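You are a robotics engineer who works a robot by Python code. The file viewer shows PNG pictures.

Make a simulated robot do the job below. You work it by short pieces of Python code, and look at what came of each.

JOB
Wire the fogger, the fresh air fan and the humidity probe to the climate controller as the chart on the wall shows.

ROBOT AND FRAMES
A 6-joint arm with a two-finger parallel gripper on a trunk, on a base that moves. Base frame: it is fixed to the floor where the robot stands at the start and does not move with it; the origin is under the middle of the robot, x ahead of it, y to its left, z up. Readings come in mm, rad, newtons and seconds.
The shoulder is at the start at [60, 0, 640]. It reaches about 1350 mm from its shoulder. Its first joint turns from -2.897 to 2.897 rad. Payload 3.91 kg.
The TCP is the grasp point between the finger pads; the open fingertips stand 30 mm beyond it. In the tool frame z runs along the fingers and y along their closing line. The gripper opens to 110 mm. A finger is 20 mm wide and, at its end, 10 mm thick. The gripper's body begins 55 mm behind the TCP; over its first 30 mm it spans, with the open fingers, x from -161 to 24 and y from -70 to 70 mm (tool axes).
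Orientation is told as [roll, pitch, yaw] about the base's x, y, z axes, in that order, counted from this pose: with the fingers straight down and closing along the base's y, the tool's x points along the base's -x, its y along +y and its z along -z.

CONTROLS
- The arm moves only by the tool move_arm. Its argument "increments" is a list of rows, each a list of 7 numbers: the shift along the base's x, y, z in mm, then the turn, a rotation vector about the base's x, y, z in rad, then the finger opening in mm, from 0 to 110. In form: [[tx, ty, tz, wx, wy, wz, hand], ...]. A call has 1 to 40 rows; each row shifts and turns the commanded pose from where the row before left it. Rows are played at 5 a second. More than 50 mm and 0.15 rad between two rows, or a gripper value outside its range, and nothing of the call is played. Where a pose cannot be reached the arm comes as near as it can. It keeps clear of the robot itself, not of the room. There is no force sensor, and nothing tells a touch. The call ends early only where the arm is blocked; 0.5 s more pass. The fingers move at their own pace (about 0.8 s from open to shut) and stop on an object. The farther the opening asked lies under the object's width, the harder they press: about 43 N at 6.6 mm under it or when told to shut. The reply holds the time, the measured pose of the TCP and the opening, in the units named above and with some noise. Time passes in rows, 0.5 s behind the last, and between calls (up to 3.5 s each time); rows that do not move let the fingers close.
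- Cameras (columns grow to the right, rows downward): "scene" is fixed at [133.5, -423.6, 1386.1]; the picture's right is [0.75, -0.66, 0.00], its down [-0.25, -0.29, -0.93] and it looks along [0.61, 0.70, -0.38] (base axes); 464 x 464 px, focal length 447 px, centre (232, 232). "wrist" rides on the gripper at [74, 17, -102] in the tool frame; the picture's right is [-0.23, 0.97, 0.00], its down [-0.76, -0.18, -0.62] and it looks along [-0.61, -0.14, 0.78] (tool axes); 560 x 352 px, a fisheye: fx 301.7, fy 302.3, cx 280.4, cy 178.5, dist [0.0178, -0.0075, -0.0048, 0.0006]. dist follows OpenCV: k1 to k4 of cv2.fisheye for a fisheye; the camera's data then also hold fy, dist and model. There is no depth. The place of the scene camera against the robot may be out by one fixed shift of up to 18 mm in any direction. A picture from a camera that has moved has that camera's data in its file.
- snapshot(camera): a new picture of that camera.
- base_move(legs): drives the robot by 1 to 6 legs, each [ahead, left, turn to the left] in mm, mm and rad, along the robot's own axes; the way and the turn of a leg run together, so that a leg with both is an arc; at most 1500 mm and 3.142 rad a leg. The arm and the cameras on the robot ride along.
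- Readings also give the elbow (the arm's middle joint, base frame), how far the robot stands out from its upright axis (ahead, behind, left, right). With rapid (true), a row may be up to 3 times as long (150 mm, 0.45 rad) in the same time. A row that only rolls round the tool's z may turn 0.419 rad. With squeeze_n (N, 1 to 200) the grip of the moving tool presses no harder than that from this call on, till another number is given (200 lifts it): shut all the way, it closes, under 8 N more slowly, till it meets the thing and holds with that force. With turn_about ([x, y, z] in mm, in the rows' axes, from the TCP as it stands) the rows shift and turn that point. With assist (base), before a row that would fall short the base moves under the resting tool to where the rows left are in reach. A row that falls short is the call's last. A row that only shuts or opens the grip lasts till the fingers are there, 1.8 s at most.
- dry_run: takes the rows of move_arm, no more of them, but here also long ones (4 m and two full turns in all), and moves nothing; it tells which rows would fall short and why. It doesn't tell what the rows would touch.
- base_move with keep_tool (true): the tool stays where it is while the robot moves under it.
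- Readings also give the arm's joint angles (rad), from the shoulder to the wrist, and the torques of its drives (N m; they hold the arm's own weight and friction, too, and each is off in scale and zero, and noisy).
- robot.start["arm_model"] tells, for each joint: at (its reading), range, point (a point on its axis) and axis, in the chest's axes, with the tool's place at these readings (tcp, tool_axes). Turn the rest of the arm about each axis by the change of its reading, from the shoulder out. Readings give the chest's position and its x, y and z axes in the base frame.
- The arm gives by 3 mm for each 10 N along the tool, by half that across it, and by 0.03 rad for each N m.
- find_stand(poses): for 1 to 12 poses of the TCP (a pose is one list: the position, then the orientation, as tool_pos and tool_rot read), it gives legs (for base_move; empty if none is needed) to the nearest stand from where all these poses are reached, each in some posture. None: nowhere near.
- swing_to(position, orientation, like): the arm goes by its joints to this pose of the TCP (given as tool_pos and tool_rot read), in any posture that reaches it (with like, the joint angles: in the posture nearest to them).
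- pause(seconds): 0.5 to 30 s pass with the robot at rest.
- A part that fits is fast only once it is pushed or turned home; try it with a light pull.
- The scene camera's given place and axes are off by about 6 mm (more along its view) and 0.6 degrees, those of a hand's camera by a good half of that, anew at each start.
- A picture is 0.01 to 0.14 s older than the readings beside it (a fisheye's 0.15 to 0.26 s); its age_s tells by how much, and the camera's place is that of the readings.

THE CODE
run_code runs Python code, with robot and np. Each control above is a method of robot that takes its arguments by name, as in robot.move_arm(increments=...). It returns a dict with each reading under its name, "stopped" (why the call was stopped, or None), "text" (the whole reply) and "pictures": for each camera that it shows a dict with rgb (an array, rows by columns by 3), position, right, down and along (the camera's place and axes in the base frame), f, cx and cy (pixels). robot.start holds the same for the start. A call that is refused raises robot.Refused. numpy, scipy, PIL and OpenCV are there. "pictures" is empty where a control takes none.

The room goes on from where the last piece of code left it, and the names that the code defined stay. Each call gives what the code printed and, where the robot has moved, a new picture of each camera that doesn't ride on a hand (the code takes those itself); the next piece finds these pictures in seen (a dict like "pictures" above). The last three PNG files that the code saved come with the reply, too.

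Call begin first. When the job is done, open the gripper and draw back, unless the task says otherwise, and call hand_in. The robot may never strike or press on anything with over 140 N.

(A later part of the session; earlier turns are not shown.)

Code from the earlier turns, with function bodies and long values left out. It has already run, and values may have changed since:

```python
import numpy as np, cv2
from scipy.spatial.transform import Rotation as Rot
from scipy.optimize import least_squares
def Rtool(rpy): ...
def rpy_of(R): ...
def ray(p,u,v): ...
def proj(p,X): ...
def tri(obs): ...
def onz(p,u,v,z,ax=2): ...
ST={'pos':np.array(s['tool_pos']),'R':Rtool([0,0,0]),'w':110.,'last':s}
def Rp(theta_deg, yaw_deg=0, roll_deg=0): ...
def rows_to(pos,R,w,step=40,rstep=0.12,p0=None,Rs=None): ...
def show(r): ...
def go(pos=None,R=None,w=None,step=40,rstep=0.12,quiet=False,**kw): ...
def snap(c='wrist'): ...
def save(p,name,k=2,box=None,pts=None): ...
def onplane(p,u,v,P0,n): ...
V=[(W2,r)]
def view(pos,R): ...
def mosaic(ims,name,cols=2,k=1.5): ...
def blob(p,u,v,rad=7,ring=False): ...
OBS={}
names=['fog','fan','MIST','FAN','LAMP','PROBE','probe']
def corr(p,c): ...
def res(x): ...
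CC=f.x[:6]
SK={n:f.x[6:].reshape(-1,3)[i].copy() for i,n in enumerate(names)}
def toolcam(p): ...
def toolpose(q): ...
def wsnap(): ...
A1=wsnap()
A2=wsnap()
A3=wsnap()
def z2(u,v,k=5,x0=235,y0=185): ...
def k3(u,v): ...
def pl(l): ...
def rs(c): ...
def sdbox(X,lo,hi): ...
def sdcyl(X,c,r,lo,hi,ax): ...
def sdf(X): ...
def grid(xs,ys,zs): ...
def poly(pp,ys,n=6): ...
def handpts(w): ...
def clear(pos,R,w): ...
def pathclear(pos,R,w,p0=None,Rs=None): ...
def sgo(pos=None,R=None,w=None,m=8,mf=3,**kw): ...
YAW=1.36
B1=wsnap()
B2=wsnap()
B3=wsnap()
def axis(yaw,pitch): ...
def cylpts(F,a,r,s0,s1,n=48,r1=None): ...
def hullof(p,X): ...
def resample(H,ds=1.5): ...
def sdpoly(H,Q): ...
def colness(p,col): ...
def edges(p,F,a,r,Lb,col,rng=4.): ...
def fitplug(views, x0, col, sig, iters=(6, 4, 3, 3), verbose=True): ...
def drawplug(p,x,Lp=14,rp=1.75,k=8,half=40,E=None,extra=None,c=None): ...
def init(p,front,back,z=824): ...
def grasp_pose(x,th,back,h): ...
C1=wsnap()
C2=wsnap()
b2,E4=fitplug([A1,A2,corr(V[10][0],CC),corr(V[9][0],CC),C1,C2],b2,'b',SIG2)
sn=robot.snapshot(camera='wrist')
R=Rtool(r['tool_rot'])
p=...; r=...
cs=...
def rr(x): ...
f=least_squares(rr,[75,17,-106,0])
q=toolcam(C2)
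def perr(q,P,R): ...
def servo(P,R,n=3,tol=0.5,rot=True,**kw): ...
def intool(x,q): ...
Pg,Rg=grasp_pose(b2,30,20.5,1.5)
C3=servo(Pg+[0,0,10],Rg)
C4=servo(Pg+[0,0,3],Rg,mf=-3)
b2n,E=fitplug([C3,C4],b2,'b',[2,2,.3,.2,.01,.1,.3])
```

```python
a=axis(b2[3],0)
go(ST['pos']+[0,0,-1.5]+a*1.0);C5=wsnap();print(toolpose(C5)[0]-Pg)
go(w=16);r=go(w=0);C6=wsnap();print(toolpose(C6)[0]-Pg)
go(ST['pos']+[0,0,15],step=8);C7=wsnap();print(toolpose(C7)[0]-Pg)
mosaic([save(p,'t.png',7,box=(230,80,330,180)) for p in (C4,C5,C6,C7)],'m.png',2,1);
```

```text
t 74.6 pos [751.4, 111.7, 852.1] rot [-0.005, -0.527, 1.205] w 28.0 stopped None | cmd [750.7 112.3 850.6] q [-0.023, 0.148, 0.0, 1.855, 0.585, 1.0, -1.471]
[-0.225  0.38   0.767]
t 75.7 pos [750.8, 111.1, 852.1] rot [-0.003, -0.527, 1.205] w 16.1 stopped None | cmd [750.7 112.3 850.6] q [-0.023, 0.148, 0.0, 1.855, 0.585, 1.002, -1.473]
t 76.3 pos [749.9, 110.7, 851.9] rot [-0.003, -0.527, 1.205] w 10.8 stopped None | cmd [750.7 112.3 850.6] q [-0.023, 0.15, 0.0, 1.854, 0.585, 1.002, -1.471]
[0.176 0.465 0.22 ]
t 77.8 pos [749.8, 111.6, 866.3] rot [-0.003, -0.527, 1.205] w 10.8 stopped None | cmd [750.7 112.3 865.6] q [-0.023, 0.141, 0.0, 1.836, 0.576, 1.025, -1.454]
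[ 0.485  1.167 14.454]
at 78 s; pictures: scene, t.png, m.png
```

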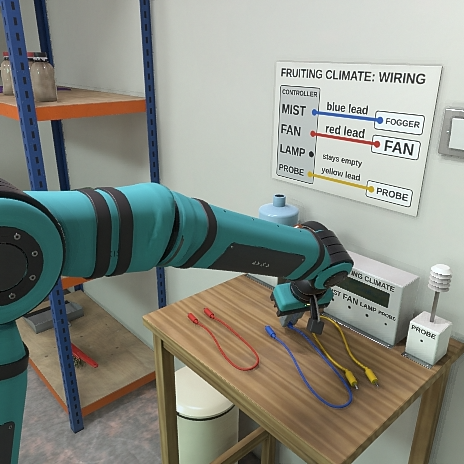

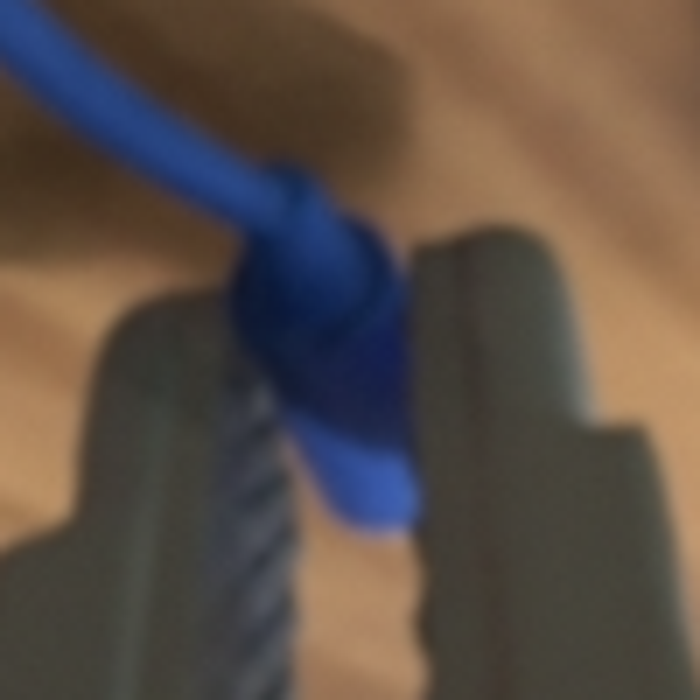

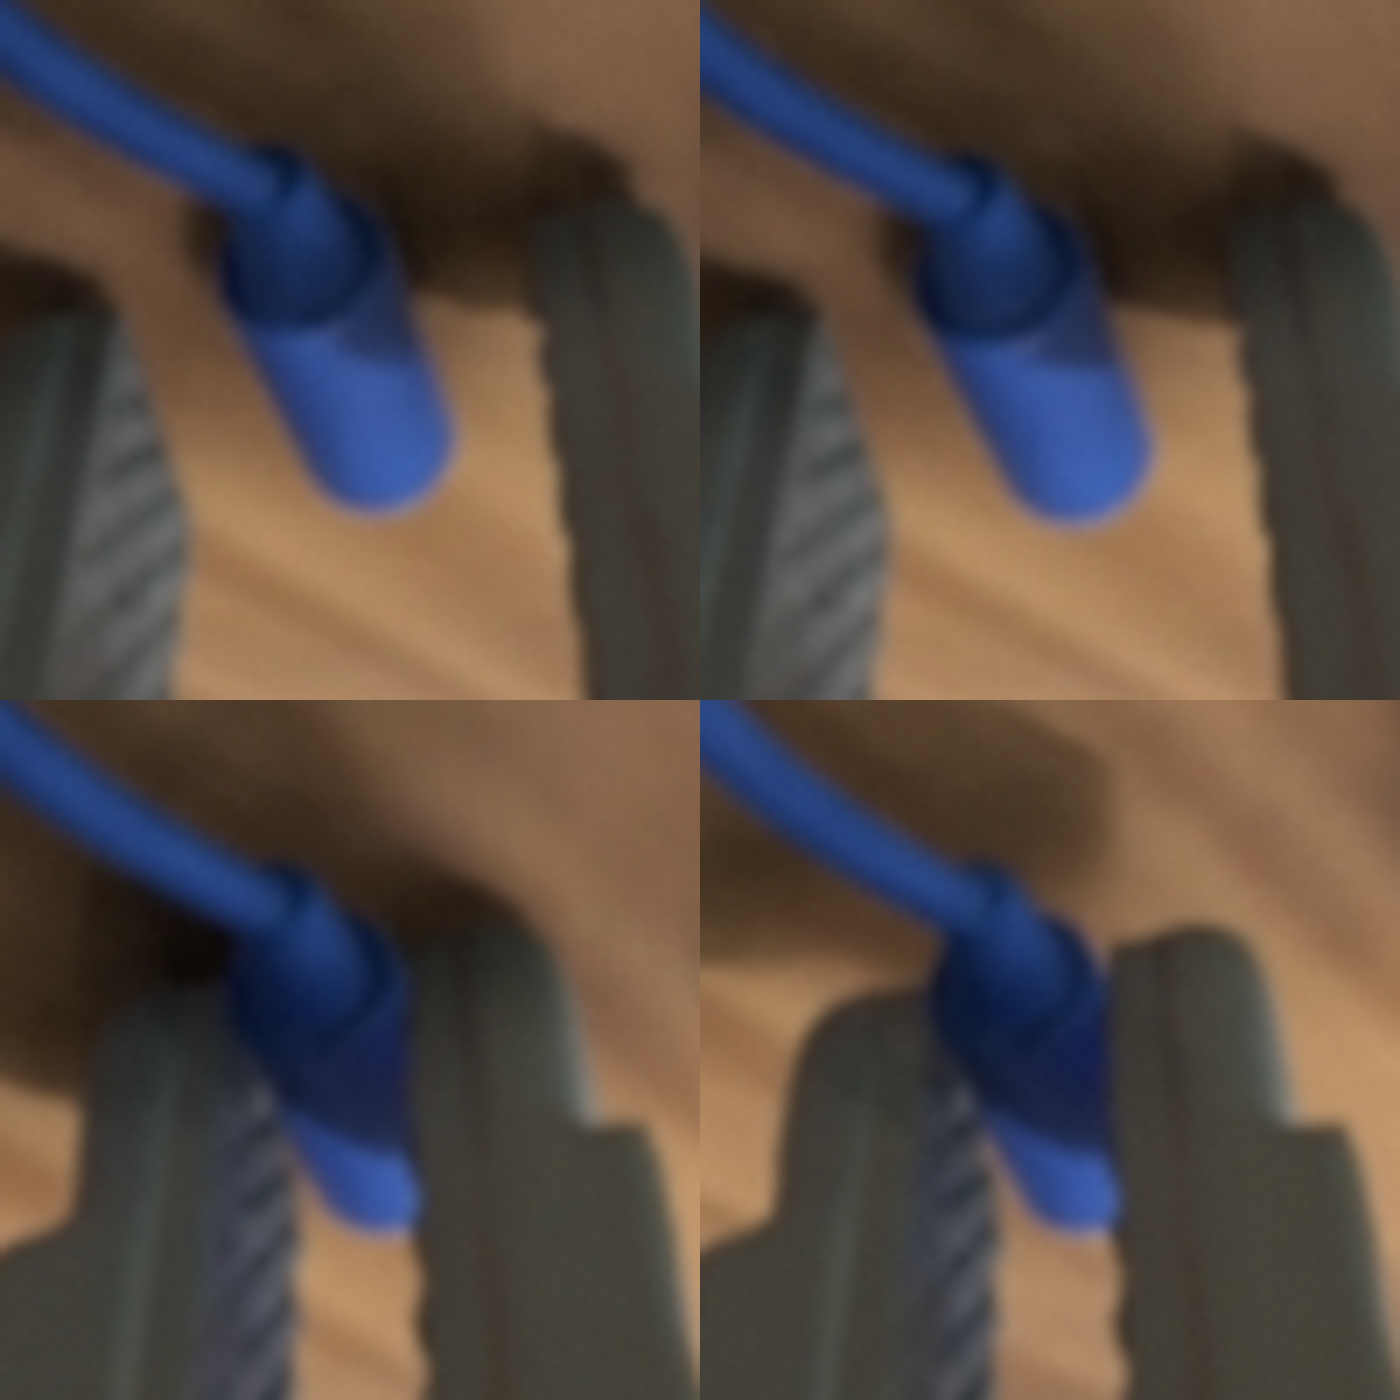

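```python
def tofit(F,a,r=6.15,Lb=26.2): return np.r_[F,np.arctan2(a[1],a[0]),np.arcsin(a[2]),r,Lb]
def inworld(h,q):
    P,R=toolpose(q);return tofit(P+R@h[0],R@h[1])
b2[5:]=[6.15,26.2]
xn,E=fitplug([C5],b2,'b',[2,2,.2,.2,.004,.1,.2]);h5=intool(xn,C5);print(h5)
def fit_held(q,h,col,w):
    # only lateral and vertical shift, edges not hidden by the near finger
    tq=toolcam(q);F,a=h;E=edges(tq,F,a,6.15,26.2,col,3.)
    Hf=hullof(tq,grid([-10,10],[w/2+.5,w/2+10],[31,-30]));E=E[sdpoly(Hf,E)>2.5]
    up=np.cross(a,[0,1,0]);up*=-np.sign(up[2])
    def rr(x): return np.r_[sdpoly(hullof(tq,cylpts(F+[0,x[0],0]+up*x[1],a,6.15,-26.2,0)),E),x*.3]
    f=least_squares(rr,[0,0],loss='soft_l1',f_scale=.5);print('held shift',f.x,'rms',np.sqrt(np.mean(f.fun**2)).round(2),len(E))
    return (F+[0,f.x[0],0]+up*f.x[1],a),E
h5=(h5[0],h5[1]*[1,0,1])
H,E=fit_held(C7,h5,'b',11);print(H)
def hold_pose(h,Fw,roll=0,yaw=YAW,pitch=0):
    F,a=h;th=np.degrees(np.arctan2(a[2],-a[0]))
    R=Rp(th+pitch,yaw,roll);return np.asarray(Fw)-R@F,R
NX=axis(np.radians(YAW),0)
P,R=hold_pose(H,SK['MIST']-NX*70+[0,10,0],yaw=35);sgo(P,R,step=20)
P,R=hold_pose(H,SK['MIST']-NX*45);sgo(P,R,step=20)
D1=wsnap();H2,E2=fit_held(D1,H,'b',11)
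save(D1,'a.png',3,pts=proj(D1,[SK[n] for n in names]))
mosaic([drawplug(toolcam(C7),tofit(*H),11,2.75,E=E),drawplug(toolcam(D1),tofit(*H2),11,2.75,E=E2)],'m.png',2,1);
```

```text
F [762.52 136.37 826.33] yaw 69.1 pitch 0.3 r 6.14 L 26.41 rms 0.26 [60]
(array([-11.769,  -1.164,  38.023]), array([-0.867,  0.001,  0.499]))
held shift [0.855 1.061] rms 0.46 36
(array([-12.298,  -0.308,  37.103]), array([-0.867,  0.   ,  0.499]))
t 79.8 pos [779.7, 86.7, 892.7] rot [0.005, -0.513, 0.608] w 10.8 stopped None | cmd [780.3  87.4 891.4] q [-0.042, 0.103, 0.0, 1.829, 0.384, 0.803, -0.778]
t 81.4 pos [799.9, 90.8, 892.9] rot [0.006, -0.524, 0.021] w 10.8 stopped None | cmd [800.2  94.  891.4] q [-0.14, 0.112, 0.0, 1.82, -0.084, 0.688, 0.166]
held shift [-0.113 -0.643] rms 0.57 33
at 82 s; pictures: scene, a.png, m.png
```

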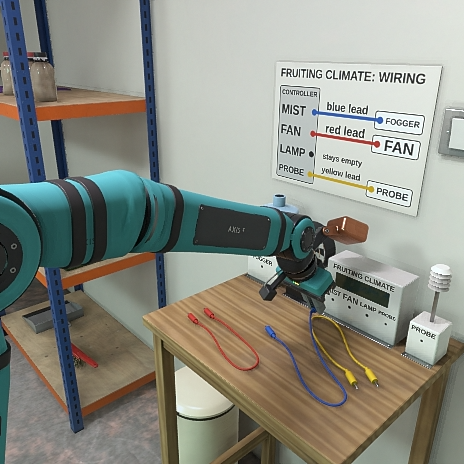

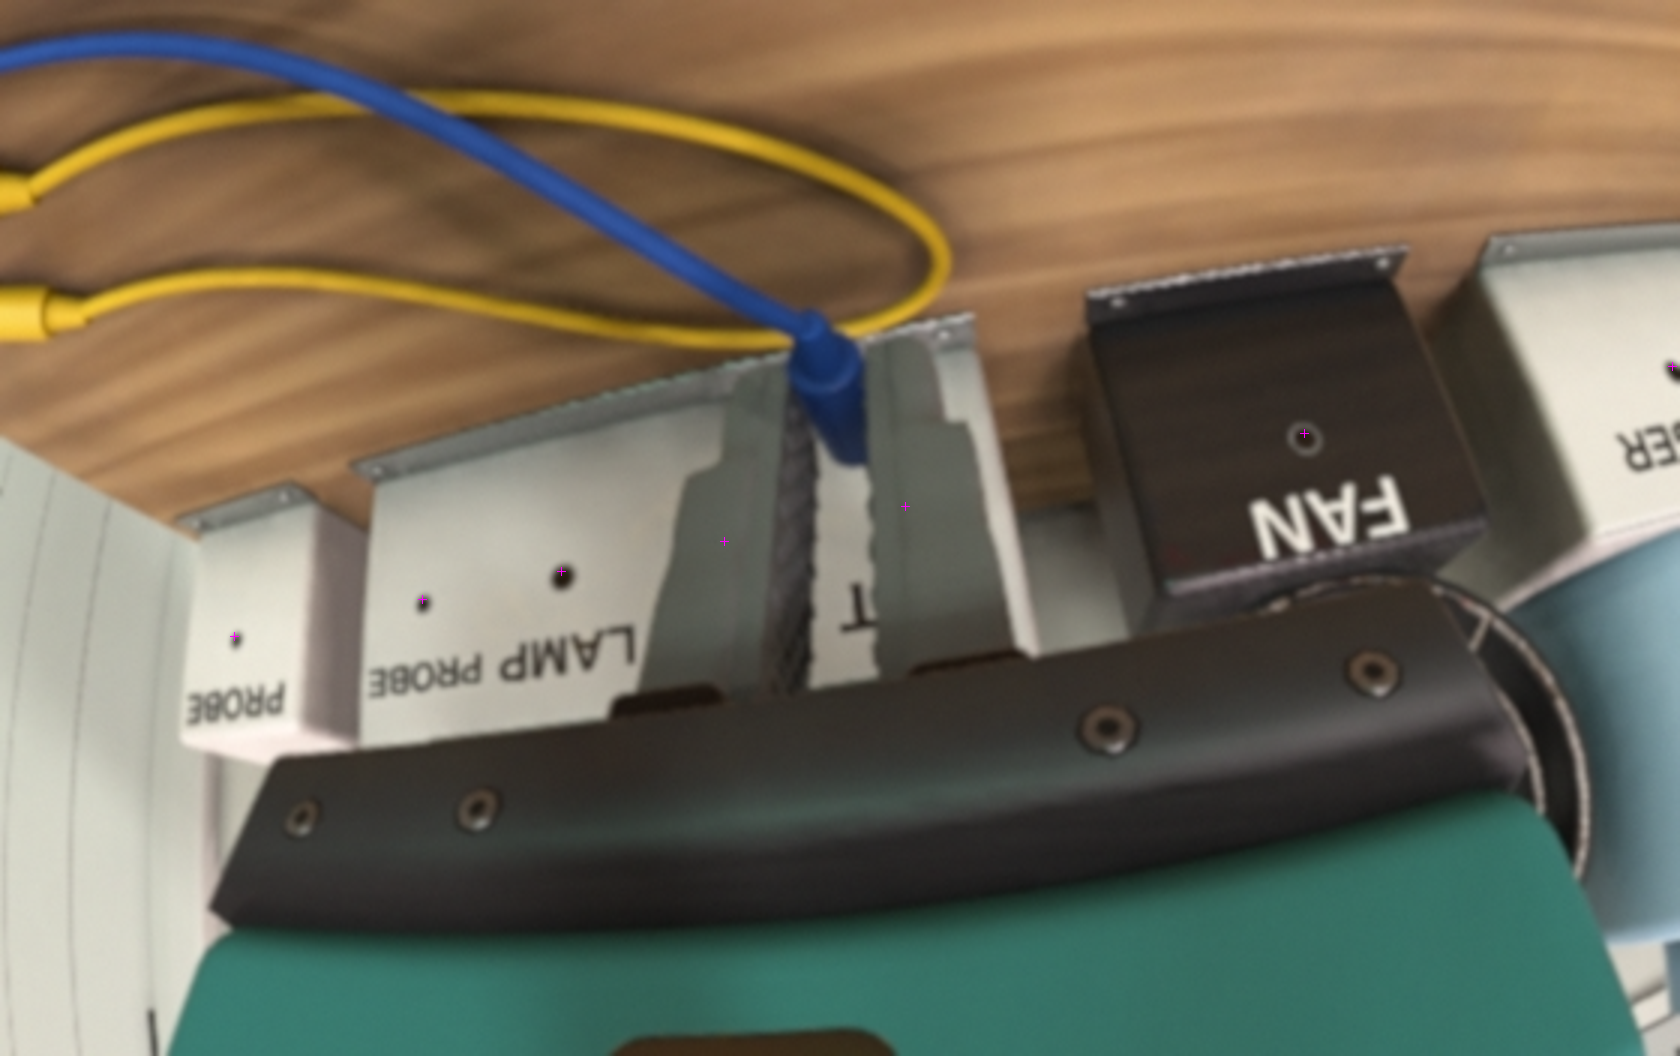

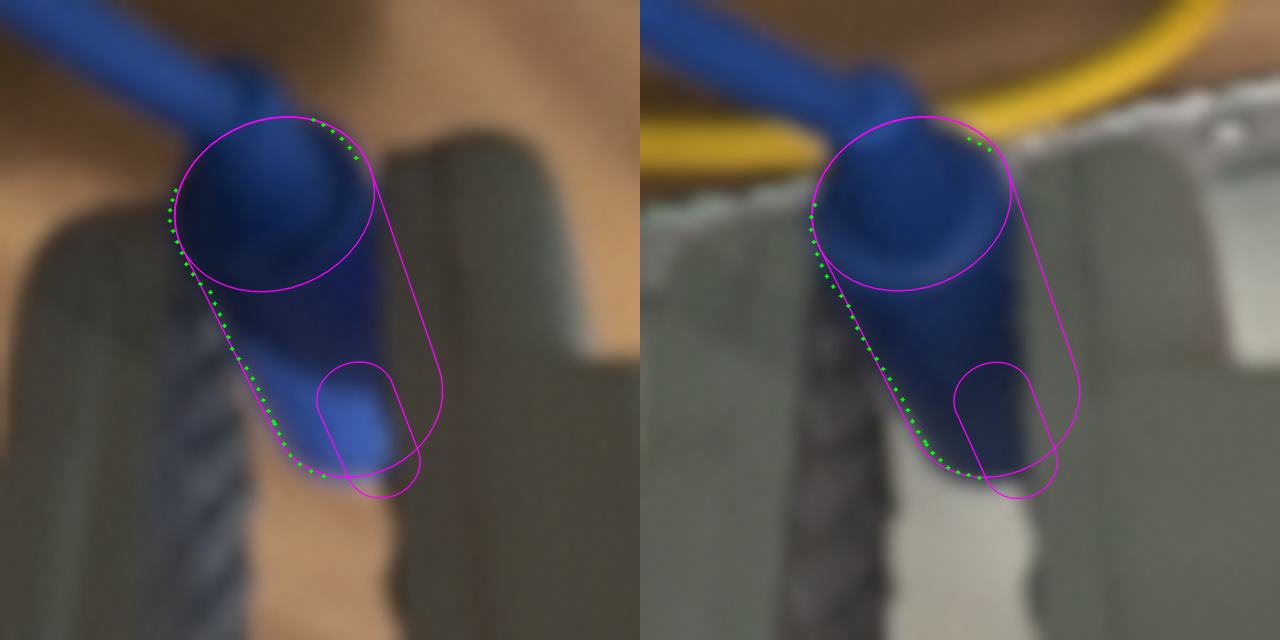

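```python
def wpert(q,c):
    # perturb camera pose: c[:3] world shift, c[3:] world rotvec about the TCP
    P,R=toolpose(q);M=Rot.from_rotvec(c[3:]).as_matrix();o=dict(q)
    o['position']=P+M@(q['position']-P)+c[:3]
    for k in('right','down','along'):o[k]=M@q[k]
    return o
VV=[corr(p,CC) for p,r in V]
PS=np.array([.6,.6,.6,.002,.002,.002])
def mk(x):
    y=np.array([x[0],x[1],x[2],x[2]-x[3],x[2]-2*x[3],x[2]-3*x[3],x[4]])
    return np.c_[x[5]+x[6]*(y-100),y,x[7]+x[8]*(y-100)]
def res2(x):
    X=mk(x[:9]);c=x[9:].reshape(-1,6);Q=[wpert(q,ci) for q,ci in zip(VV,c)];e=[]
    for (i,n),uv in OBS.items(): e+=list((proj(Q[i],X[names.index(n)])-uv)*(0.4 if n=='fan' else 1)/0.15)
    return np.r_[e,(c/PS).ravel()]
f=least_squares(res2,np.r_[320,193,95,44,-114,874,-.024,865,0,np.zeros(6*len(VV))],loss='soft_l1',x_scale='jac')
print(f.x[:9],np.sqrt(np.mean(f.fun[:2*len(OBS)]**2))*.15);print(f.x[9:].reshape(-1,6)/PS)
SK={n:X for n,X in zip(names,mk(f.x[:9]))};print(SK);YAW=np.degrees(np.arctan(-f.x[6]));NX=axis(np.radians(YAW),0);NY=np.cross([0,0,1],NX);print(YAW)
USED=set()
def locate(q,w=11,use=None,verbose=True):
    tq=toolcam(q);Hs=[hullof(tq,grid([-10,10],[sg*(w/2),sg*(w/2+11)],[31,-55])) for sg in(-1,1)]+[hullof(tq,grid([-10,10],[sg*(w/2),sg*(w/2+16)],[2,-55])) for sg in(-1,1)]
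    ob={}
    for n in (use or names):
        if n in USED: continue
        uv=proj(q,SK[n])
        if not(10<uv[0]<550 and 10<uv[1]<258-uv[0]*.13-4): continue
        if min(sdpoly(h,uv[None])[0] for h in Hs)<7: continue
        b=blob(q,*uv,ring=(n=='fan'),rad=8.5 if n=='fan' else 7)
        if np.linalg.norm(b-uv)<4: ob[n]=b
    def rr(c): 
        Q=wpert(q,c);return np.r_[np.concatenate([(proj(Q,SK[n])-b)*(0.4 if n=='fan' else 1)/.2 for n,b in ob.items()]),c/PS]
    f=least_squares(rr,np.zeros(6),x_scale=PS,loss='soft_l1')
    if verbose: print(' loc',list(ob),f.x[:3].round(2),(f.x[3:]*1000).round(1),'res',(f.fun[:-6]*.2).round(1))
    return wpert(q,f.x)
def rel(q,h,n):
    P,R=toolpose(q);F=P+R@h[0];a=R@h[1];T=np.array([NX,NY,[0,0,1]])
    return T@(F-SK[n]),T@a
q=locate(D1);print(rel(q,H2,'MIST'))
```

```text
[ 319.649  192.684   95.489   44.036 -113.742  874.28    -0.024  865.321    0.004] 0.0976711807594073
[[ 1.252  0.368 -1.581 -0.165  0.181 -0.115]
 [ 0.076 -0.079 -0.023  0.273  0.002  0.146]
 [-0.759  0.566  0.568  0.031 -0.051  0.711]
 [ 0.091  0.21   0.03  -0.744 -0.035  0.262]
 [ 0.053  0.253 -0.502  0.286  0.122 -0.215]
 [-0.068 -0.425 -0.515 -0.49   0.153  0.23 ]
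 [ 0.717 -0.787 -0.285 -0.031 -0.01   0.136]
 [-1.316  0.12   0.013  0.99   0.116 -0.601]
 [ 0.144 -0.367  0.459 -0.487 -0.151 -0.087]
 [-0.261 -0.14   0.459  0.019 -0.162 -0.383]
 [-0.005  0.166  0.918 -0.246 -0.246 -0.215]]
{'fog': array([868.997, 319.649, 866.148]), 'fan': array([872.05 , 192.684, 865.67 ]), 'MIST': array([874.388,  95.489, 865.304]), 'FAN': array([875.447,  51.453, 865.138]), 'LAMP': array([876.507,   7.417, 864.972]), 'PROBE': array([877.566, -36.62 , 864.806]), 'probe': array([ 879.421, -113.742,  864.516])}
1.3778619369118583
 loc ['fan', 'LAMP', 'PROBE', 'probe'] [-0.97 -0.1  -1.13] [ 0.1  0.6 -0.2] res [ 0.  -0.  -0.  -0.1 -0.   0.   0.   0. ]
(array([-45.421,  -3.962,   1.822]), array([ 1.   ,  0.002, -0.   ]))
at 82 s; pictures: none, as the robot has not moved
```

```python
def meas(h,n,w=11,verbose=True):
    q0=wsnap();q=locate(q0,w,verbose=verbose);d,a=rel(q,h,n)
    print(n,'rel',d.round(2),'yaw %.2f pitch %.2f'%(np.degrees(a[1]),np.degrees(a[2])),'cmd',ST['pos'].round(1));return q,d,a
def shift(d,**kw):
    T=np.array([NX,NY,[0,0,1]]);return sgo(ST['pos']+T.T@np.array(d,float),quiet=True,mf=-4,**kw)
def align(h,n,xt,it=5,tol=0.3,gain=.8,dz=0):
    for i in range(it):
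        q,d,a=meas(h,n,verbose=False);e=np.array([xt,0,dz])-d
        if np.abs(e[1:]).max()<tol and abs(e[0])<1.5: break
        shift(e*[1 if abs(e[0])>1.5 else 0,gain,gain],step=10)
    else: q,d,a=meas(h,n,verbose=False)
    return q,d
H=(np.mean([H[0],H2[0]],0),H[1])
shift([20,3.9,-1.8],step=10)
q,d=align(H,'MIST',-17)
H3,E=fit_held(q,H,'b',11)
save(drawplug(q,inworld(H,q),11,2.75,E=E,half=60,extra=[hullof(q,cylpts(SK['MIST'],NX,3.2,0,.1))]),'a.png',1);
```

```text
MIST rel [-25.21  -0.01  -0.18] yaw 0.07 pitch -0.09 cmd [820.1  98.4 889.6]
MIST rel [-17.12  -0.41   0.52] yaw 0.09 pitch -0.14 cmd [828.3  98.6 889.8]
MIST rel [-16.95   0.55   0.05] yaw 0.13 pitch -0.07 cmd [828.3  98.9 889.4]
MIST rel [-16.95   0.54   0.05] yaw 0.13 pitch -0.07 cmd [828.3  98.5 889.3]
MIST rel [-16.5    0.01   0.53] yaw 0.08 pitch -0.13 cmd [828.3  98.1 889.3]
MIST rel [-16.33  -0.35   0.14] yaw 0.08 pitch -0.14 cmd [828.3  98.1 888.9]
held shift [-0.006  0.052] rms 0.42 34
at 89 s; pictures: scene, a.png
```

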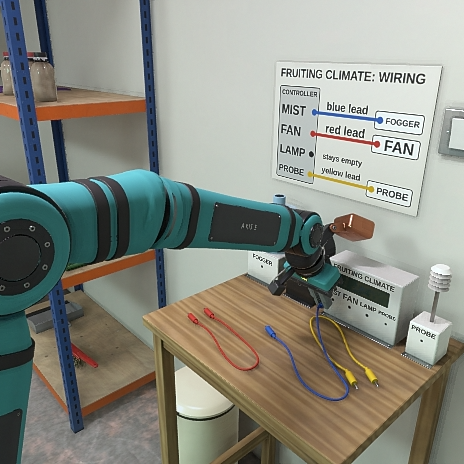

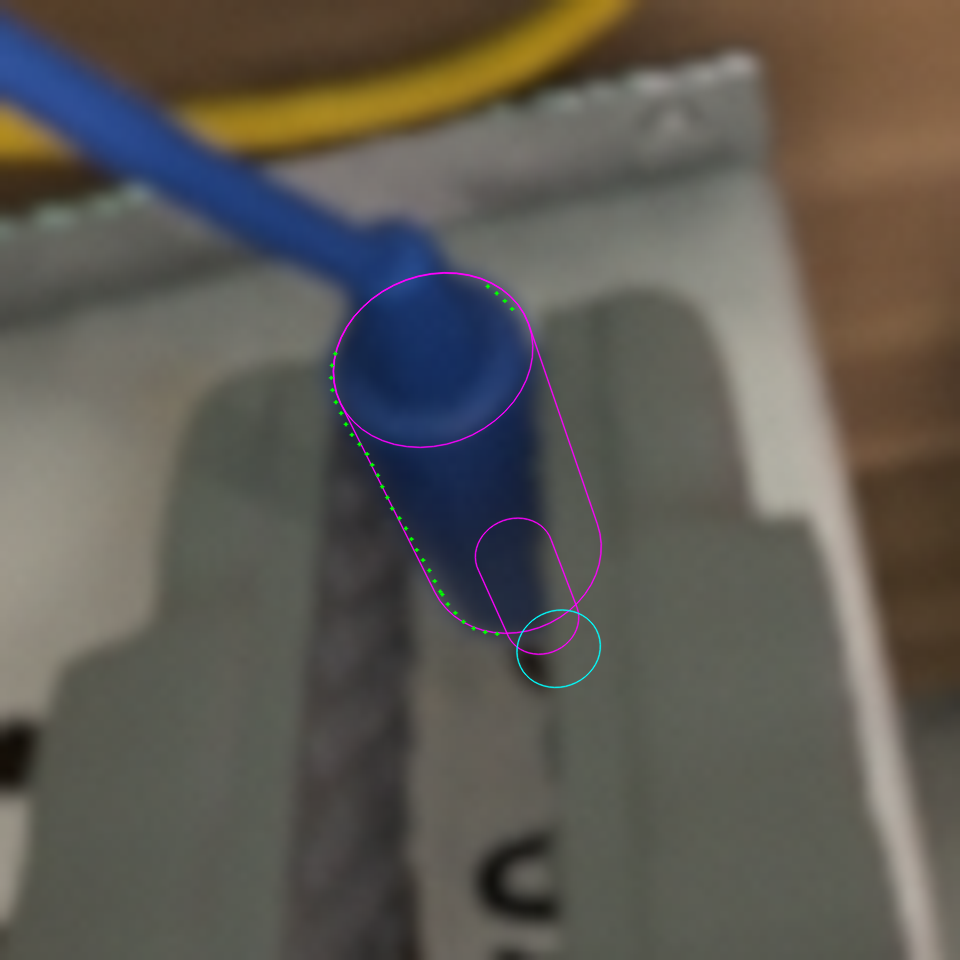

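```python
def adv(h,n,dx,dy=0,dz=0):
    r=shift([dx,dy,dz],step=3);r=robot.pause(seconds=.5);q=locate(corr(snap(),CC),verbose=False);d,a=rel(q,h,n)
    T=np.array([NX,NY,[0,0,1]]);lag=T@(ST['pos']-toolpose(q)[0])
    print(n,'rel',d.round(2),'lag',lag.round(1),'yaw %.2f pitch %.2f'%(np.degrees(a[1]),np.degrees(a[2])),'tq',r['joint torques'],'w',r['width']);return q,d
for i in range(3):
    q,d=adv(H,'MIST',3,0.15 if i==0 else 0)
H3,E=fit_held(q,H,'b',11)
save(drawplug(q,inworld(H,q),11,2.75,E=E,half=60,extra=[hullof(q,cylpts(SK['MIST'],NX,3.2,0,.1))]),'a.png',1);
```

```text
MIST rel [-14.84  -0.67  -0.33] lag [ 0.9  4.3 -2.5] yaw 0.10 pitch -0.16 tq [0.08, -47.64, -0.41, -28.74, -0.1, -0.54, 0.08] w 10.8
MIST rel [-11.12  -0.45  -0.27] lag [ 0.2  4.1 -2.6] yaw 0.07 pitch -0.12 tq [-0.13, -48.13, -0.06, -28.63, -0.09, -0.55, 0.04] w 10.8
MIST rel [-8.56 -1.57 -0.74] lag [ 0.7  5.2 -2.1] yaw 0.11 pitch -0.08 tq [-0.29, -49.19, -0.64, -28.95, -0.12, -0.49, -0.04] w 10.8
held shift [-0.034  0.181] rms 0.32 34
at 93 s; pictures: scene, a.png
```

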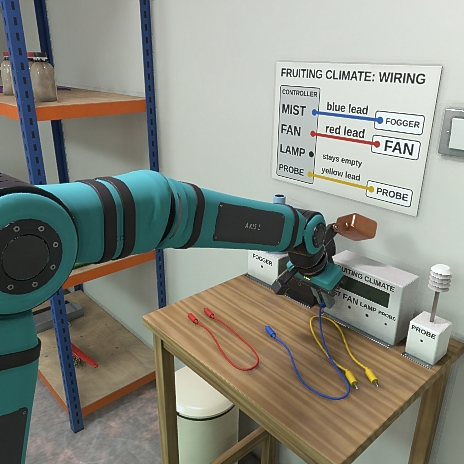

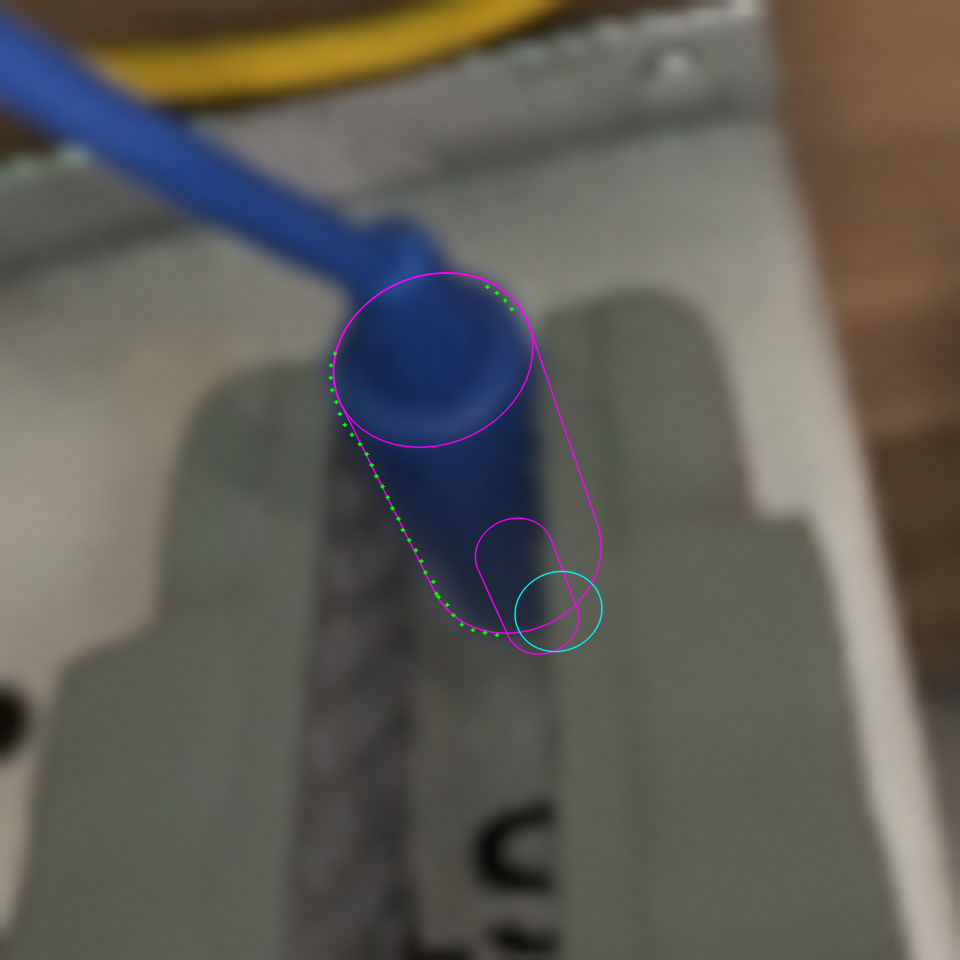

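```python
q,d=adv(H,'MIST',0,1.1,0.6)
q,d=adv(H,'MIST',2,-d[1]*.5,-d[2]*.5)
q,d=adv(H,'MIST',2,-d[1]*.5,-d[2]*.5)
H3,E=fit_held(q,H,'b',11)
save(drawplug(q,inworld(H,q),11,2.75,E=E,half=60,extra=[hullof(q,cylpts(SK['MIST'],NX,3.2,0,.1))]),'a.png',1);
```

```text
MIST rel [-8.44  0.32  0.37] lag [ 0.6  4.4 -2.6] yaw 0.13 pitch -0.06 tq [0.25, -48.58, 0.08, -28.59, -0.28, -0.47, 0.02] w 10.8
MIST rel [-6.83 -0.12 -0.19] lag [ 0.9  4.7 -2.3] yaw 0.07 pitch -0.22 tq [-0.88, -49.07, -0.53, -28.68, -0.35, -0.78, 0.06] w 10.8
MIST rel [-5.49  0.02 -0.01] lag [ 1.5  4.6 -2.5] yaw 0.06 pitch -0.38 tq [-0.62, -50.17, -0.55, -31.72, -0.3, -1.21, -0.02] w 10.8
held shift [-0.099 -0.291] rms 0.46 34
at 96 s; pictures: scene, a.png
```

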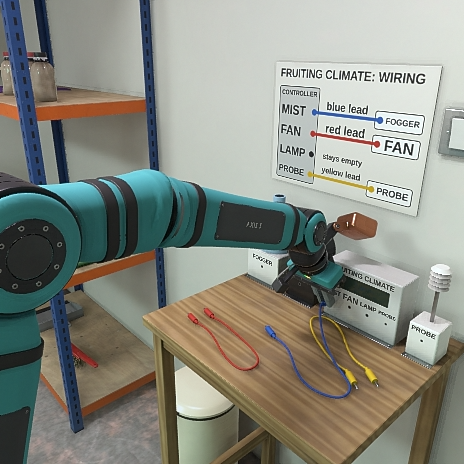

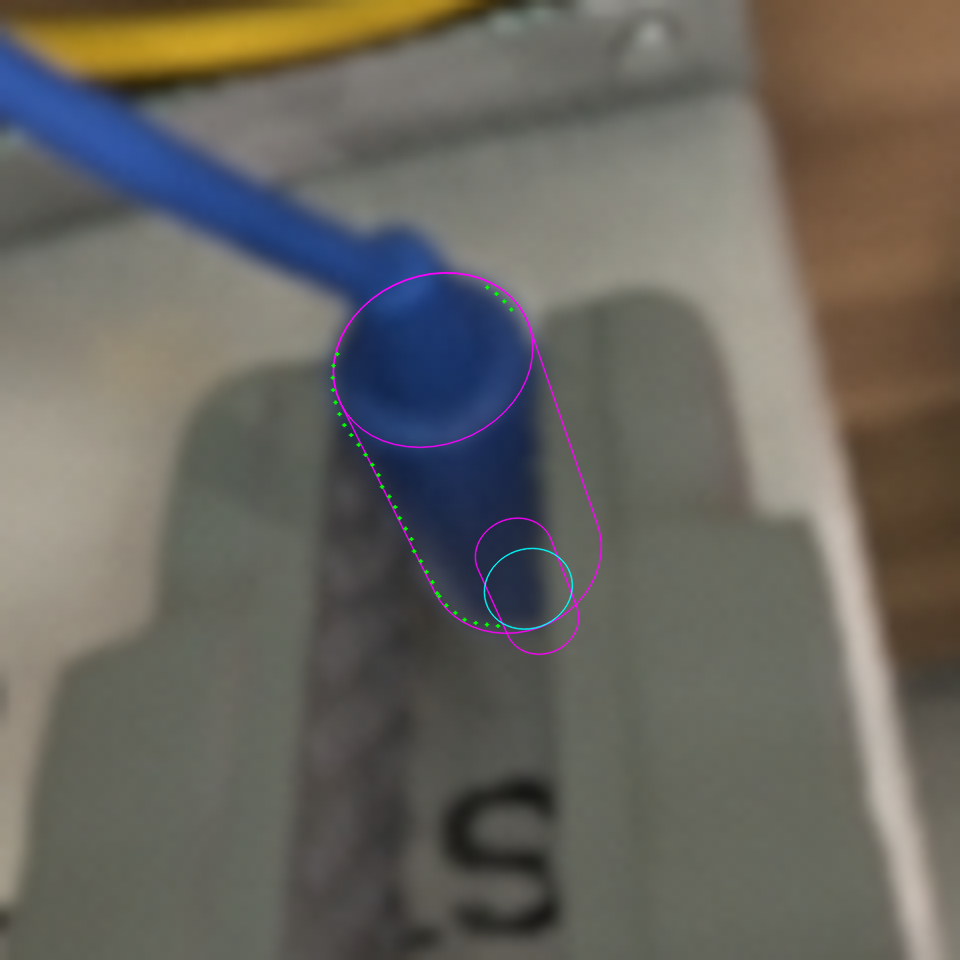

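```python
qa=q
q,d=adv(H,'MIST',-3,0,0)
mosaic([drawplug(toolcam(p),tofit(*H),11,2.75,k=10,half=35) for p in (D1,qa,q)],'m.png',3,.8);
```

```text
MIST rel [-6.95 -0.06  0.05] lag [-0.1  4.6 -2.5] yaw 0.05 pitch -0.38 tq [0.1, -54.42, -0.84, -33.33, -0.1, -0.84, 0.04] w 10.8
at 97 s; pictures: scene, m.png
```

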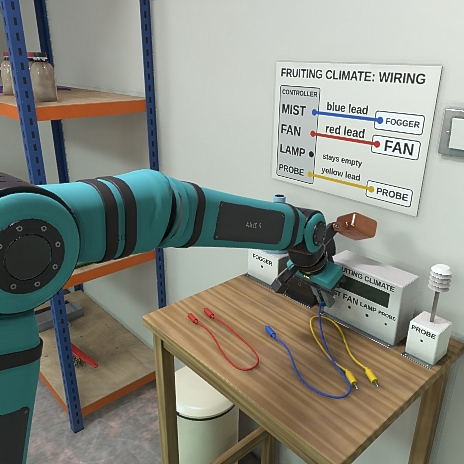

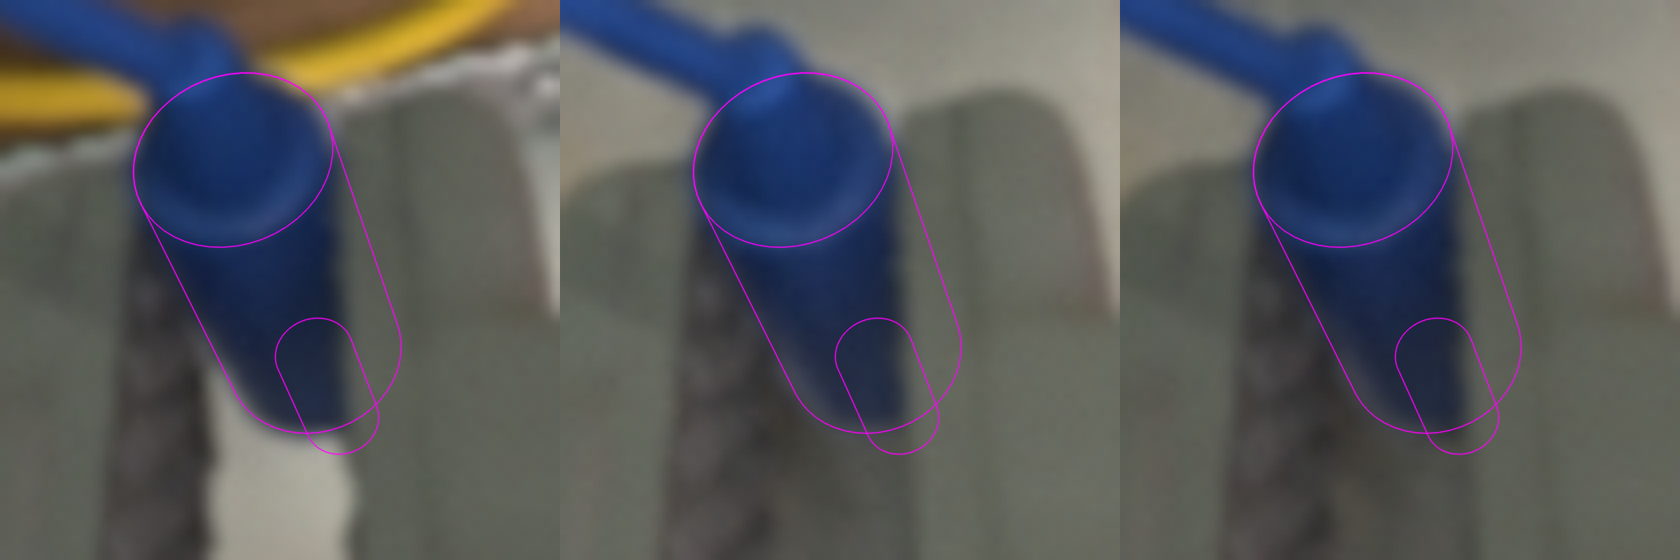

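```python
q,d=adv(H,'MIST',0,0,-1.0);q1=q
q,d=adv(H,'MIST',2.5,0,0);q2=q
q,d=adv(H,'MIST',2,0,0)
mosaic([drawplug(toolcam(p),tofit(*H),11,2.75,k=10,half=35) for p in (q1,q2,q)],'m.png',3,.8);
```

```text
MIST rel [-7.59 -0.05 -0.09] lag [ 0.7  4.6 -3.2] yaw 0.06 pitch -0.09 tq [-1.19, -48.44, -0.78, -28.74, 0.0, -0.59, -0.04] w 10.8
MIST rel [-5.63 -0.06 -0.09] lag [ 1.2  4.7 -3.3] yaw 0.15 pitch -0.22 tq [0.49, -47.16, -0.47, -30.15, -0.18, -1.01, 0.01] w 10.8
MIST rel [-4.51 -0.01  0.01] lag [ 2.   4.7 -3.5] yaw 0.21 pitch -0.31 tq [0.39, -47.88, -0.38, -30.6, -0.41, -1.28, -0.05] w 10.8
at 100 s; pictures: scene, m.png
```

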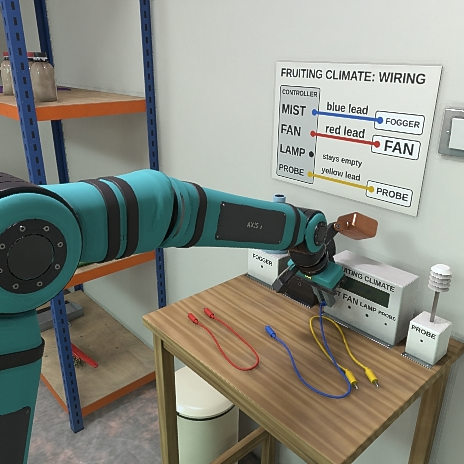

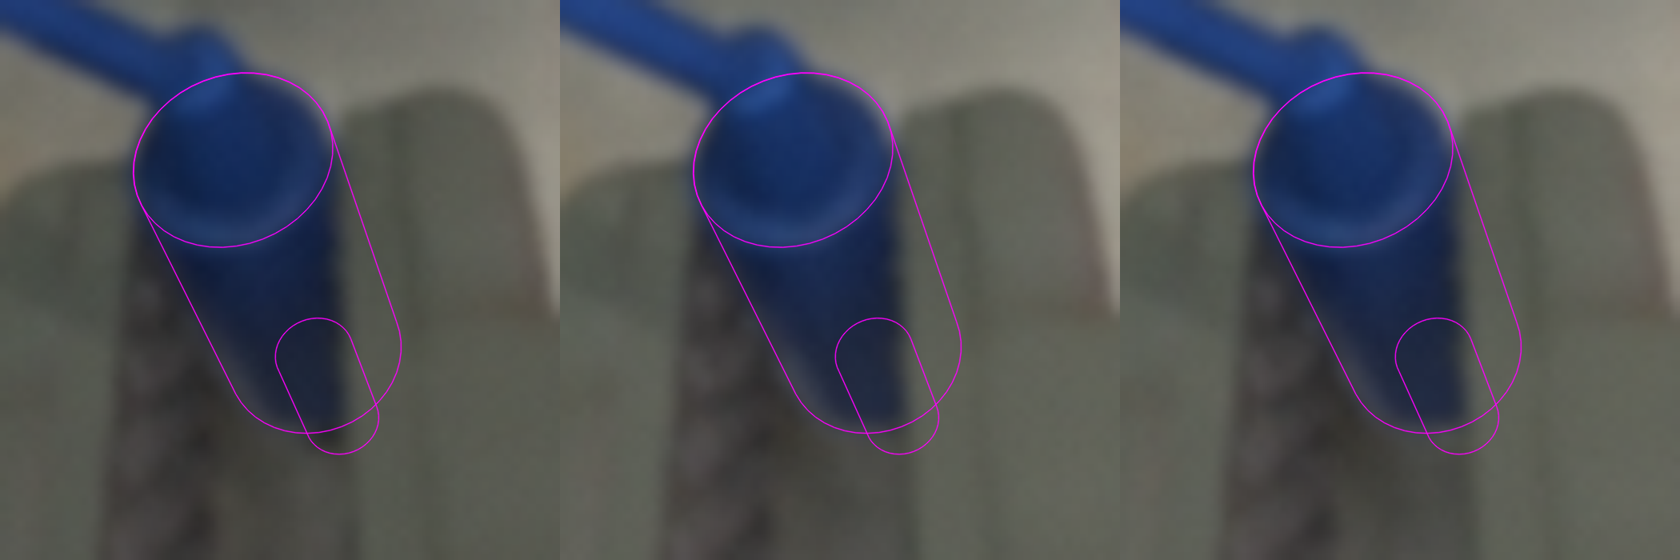

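```python
qs=[]
for i in range(3):
    q,d=adv(H,'MIST',2,0,0);qs.append(q)
mosaic([drawplug(toolcam(p),tofit(*H),11,2.75,k=10,half=35) for p in qs],'m.png',3,.8);
```

```text
MIST rel [-3.12 -0.12 -0.14] lag [ 2.5  4.8 -3.5] yaw 0.14 pitch -0.66 tq [0.53, -47.98, -0.14, -33.6, -0.48, -1.92, 0.1] w 10.8
MIST rel [-2.34  0.   -0.07] lag [ 3.7  4.6 -3.6] yaw 0.04 pitch -0.74 tq [-0.6, -45.5, -0.57, -34.05, -0.29, -2.37, 0.17] w 10.8
MIST rel [ 1.08 -0.   -0.3 ] lag [ 2.3  4.5 -3.3] yaw -0.01 pitch -0.55 tq [-0.83, -47.03, -0.53, -33.16, -0.2, -1.79, 0.01] w 10.8
at 103 s; pictures: scene, m.png
```

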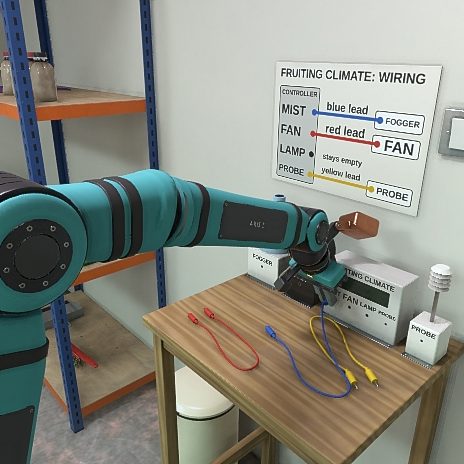

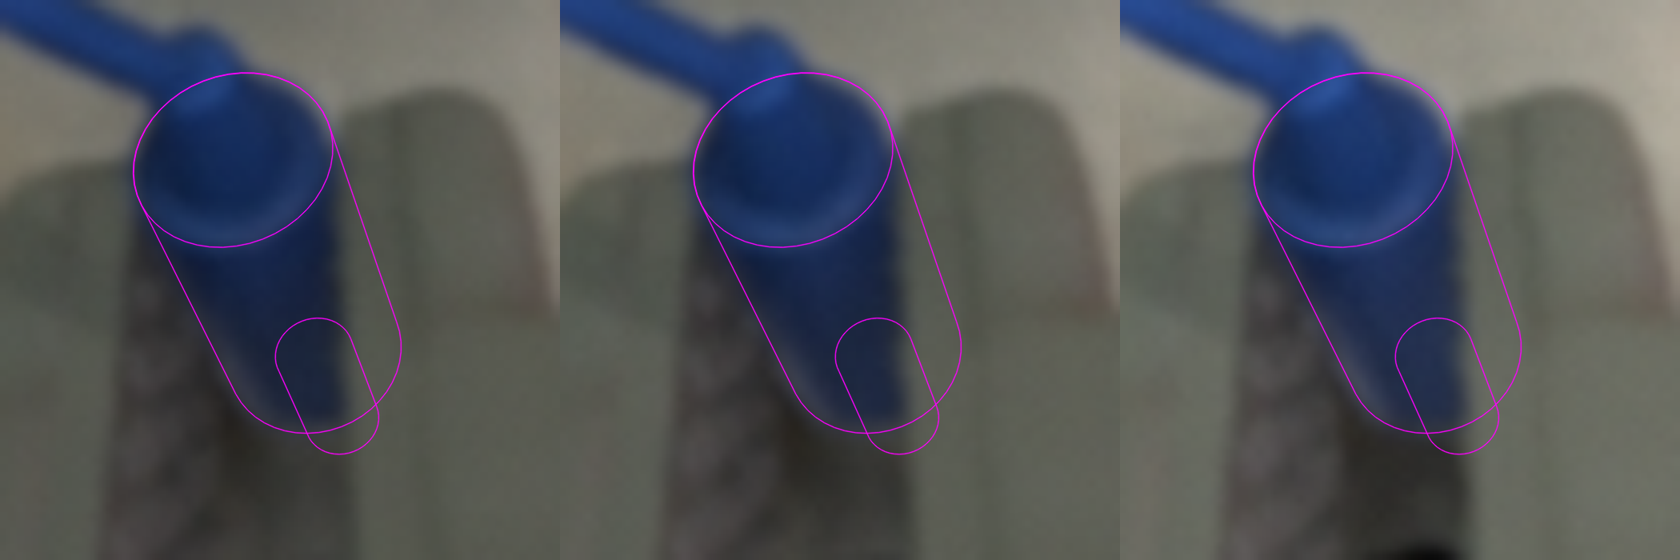

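```python
qs=[]
for i in range(2):
    q,d=adv(H,'MIST',2,0,0);qs.append(q)
q,d=adv(H,'MIST',-5,0,0);qs.append(q)
mosaic([drawplug(toolcam(p),tofit(*H),11,2.75,k=10,half=35) for p in qs],'m.png',3,.8);
```

```text
MIST rel [ 1.32  0.07 -0.21] lag [ 4.   4.5 -3.5] yaw 0.02 pitch -0.82 tq [-0.77, -47.54, -0.4, -35.08, -0.36, -2.48, 0.07] w 10.8
MIST rel [ 1.34  0.07 -0.16] lag [ 5.8  4.5 -3.7] yaw 0.05 pitch -1.14 tq [-0.31, -46.0, -0.56, -39.43, -0.36, -3.56, -0.01] w 10.8
MIST rel [ 1.44  0.04 -0.24] lag [ 1.1  4.5 -3.2] yaw 0.04 pitch -0.32 tq [-0.53, -48.15, -0.54, -29.78, -0.15, -1.36, -0.04] w 10.8
at 106 s; pictures: scene, m.png
```

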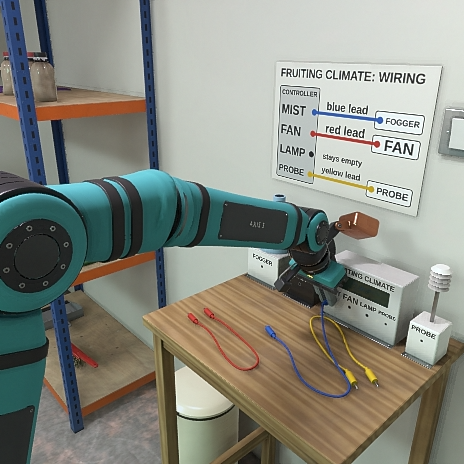

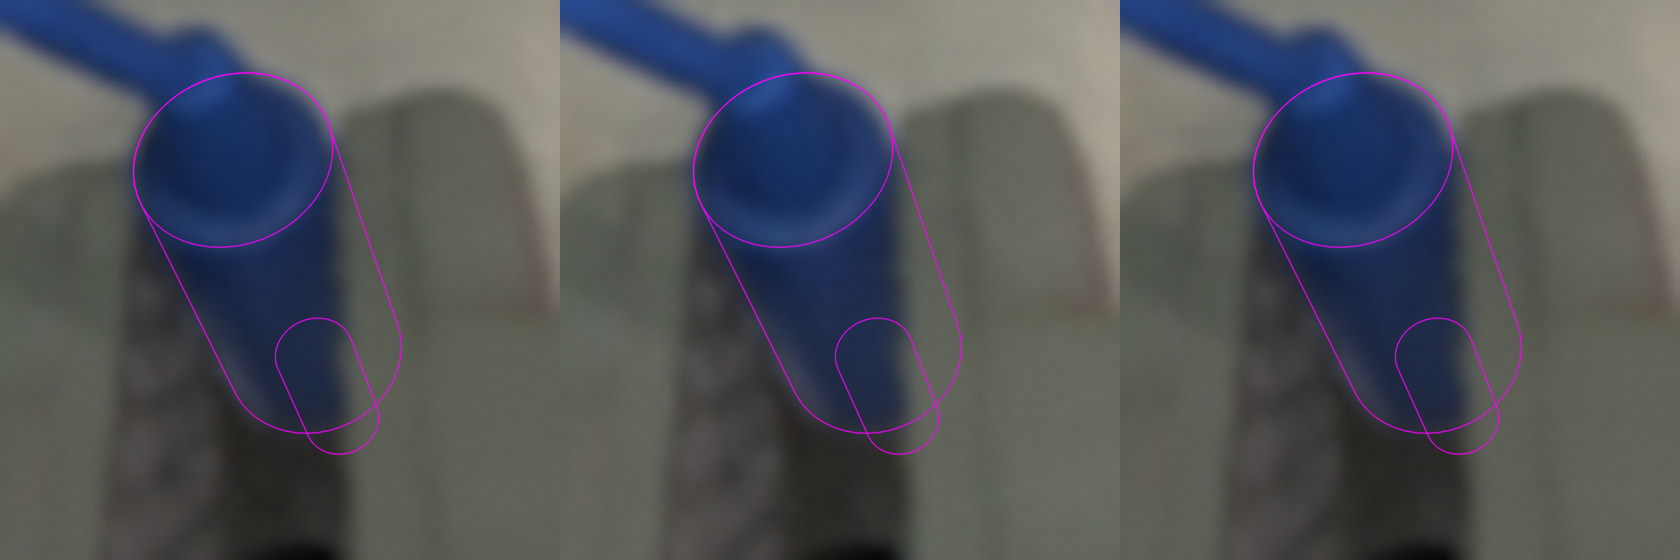

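```python
q,d=adv(H,'MIST',-2.2,0,0)
q,d=adv(H,'MIST',1.5,0,0)
go(w=28);go()
USED.add('MIST')
sgo(ST['pos']+[-12,0,35],step=12,mf=0)
sgo([790,140,920],Rp(30,-35));G1=wsnap()
x=tofit(SK['MIST'],NX)
xn,E=fitplug([locate(G1,28)],x,'b',[3,.3,.3,.02,.02,.1,.2]);print(xn[:3]-SK['MIST'])
save(G1,'a.png',3);save(drawplug(G1,xn,0.1,2.75,E=E[0]),'b.png',1);
```

```text
MIST rel [ 1.49 -0.   -0.33] lag [-1.   4.7 -2.9] yaw 0.14 pitch 0.13 tq [-0.11, -49.72, -0.77, -25.98, -0.18, 0.11, 0.05] w 10.8
MIST rel [ 1.43 -0.   -0.29] lag [ 0.5  4.7 -3.1] yaw 0.19 pitch -0.15 tq [0.25, -51.38, -0.87, -30.21, -0.33, -0.63, -0.06] w 10.8
t 108.5 pos [847.7, 97.8, 890.0] rot [0.004, -0.517, 0.023] w 27.9 stopped None | cmd [847.1  99.7 888.4] q [-0.136, 0.19, 0.0, 1.724, -0.077, 0.709, 0.155]
t 108.9 pos [847.6, 98.0, 889.9] rot [0.004, -0.517, 0.023] w 27.9 stopped None | cmd [847.1  99.7 888.4] q [-0.136, 0.19, 0.0, 1.724, -0.077, 0.709, 0.155]
t 110.2 pos [835.6, 96.7, 925.8] rot [0.004, -0.517, 0.023] w 27.9 stopped None | cmd [835.1  99.7 923.4] q [-0.138, 0.157, 0.0, 1.703, -0.073, 0.764, 0.152]
t 111.9 pos [790.5, 138.7, 923.0] rot [0.007, -0.517, -0.615] w 27.9 stopped None | cmd [790. 140. 920.] q [-0.295, 0.148, 0.0, 1.717, -0.482, 0.986, 1.121]
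 loc ['fan', 'FAN'] [0.89 0.15 0.78] [-0.5 -0.9  0.7] res [-0.  -0.   0.1  0.1]
F [874.88  94.81 865.87] yaw 1.8 pitch -0.3 r 5.55 L 26.20 rms 0.58 [31]
[ 0.489 -0.679  0.569]
at 112 s; pictures: scene, a.png, b.png
```

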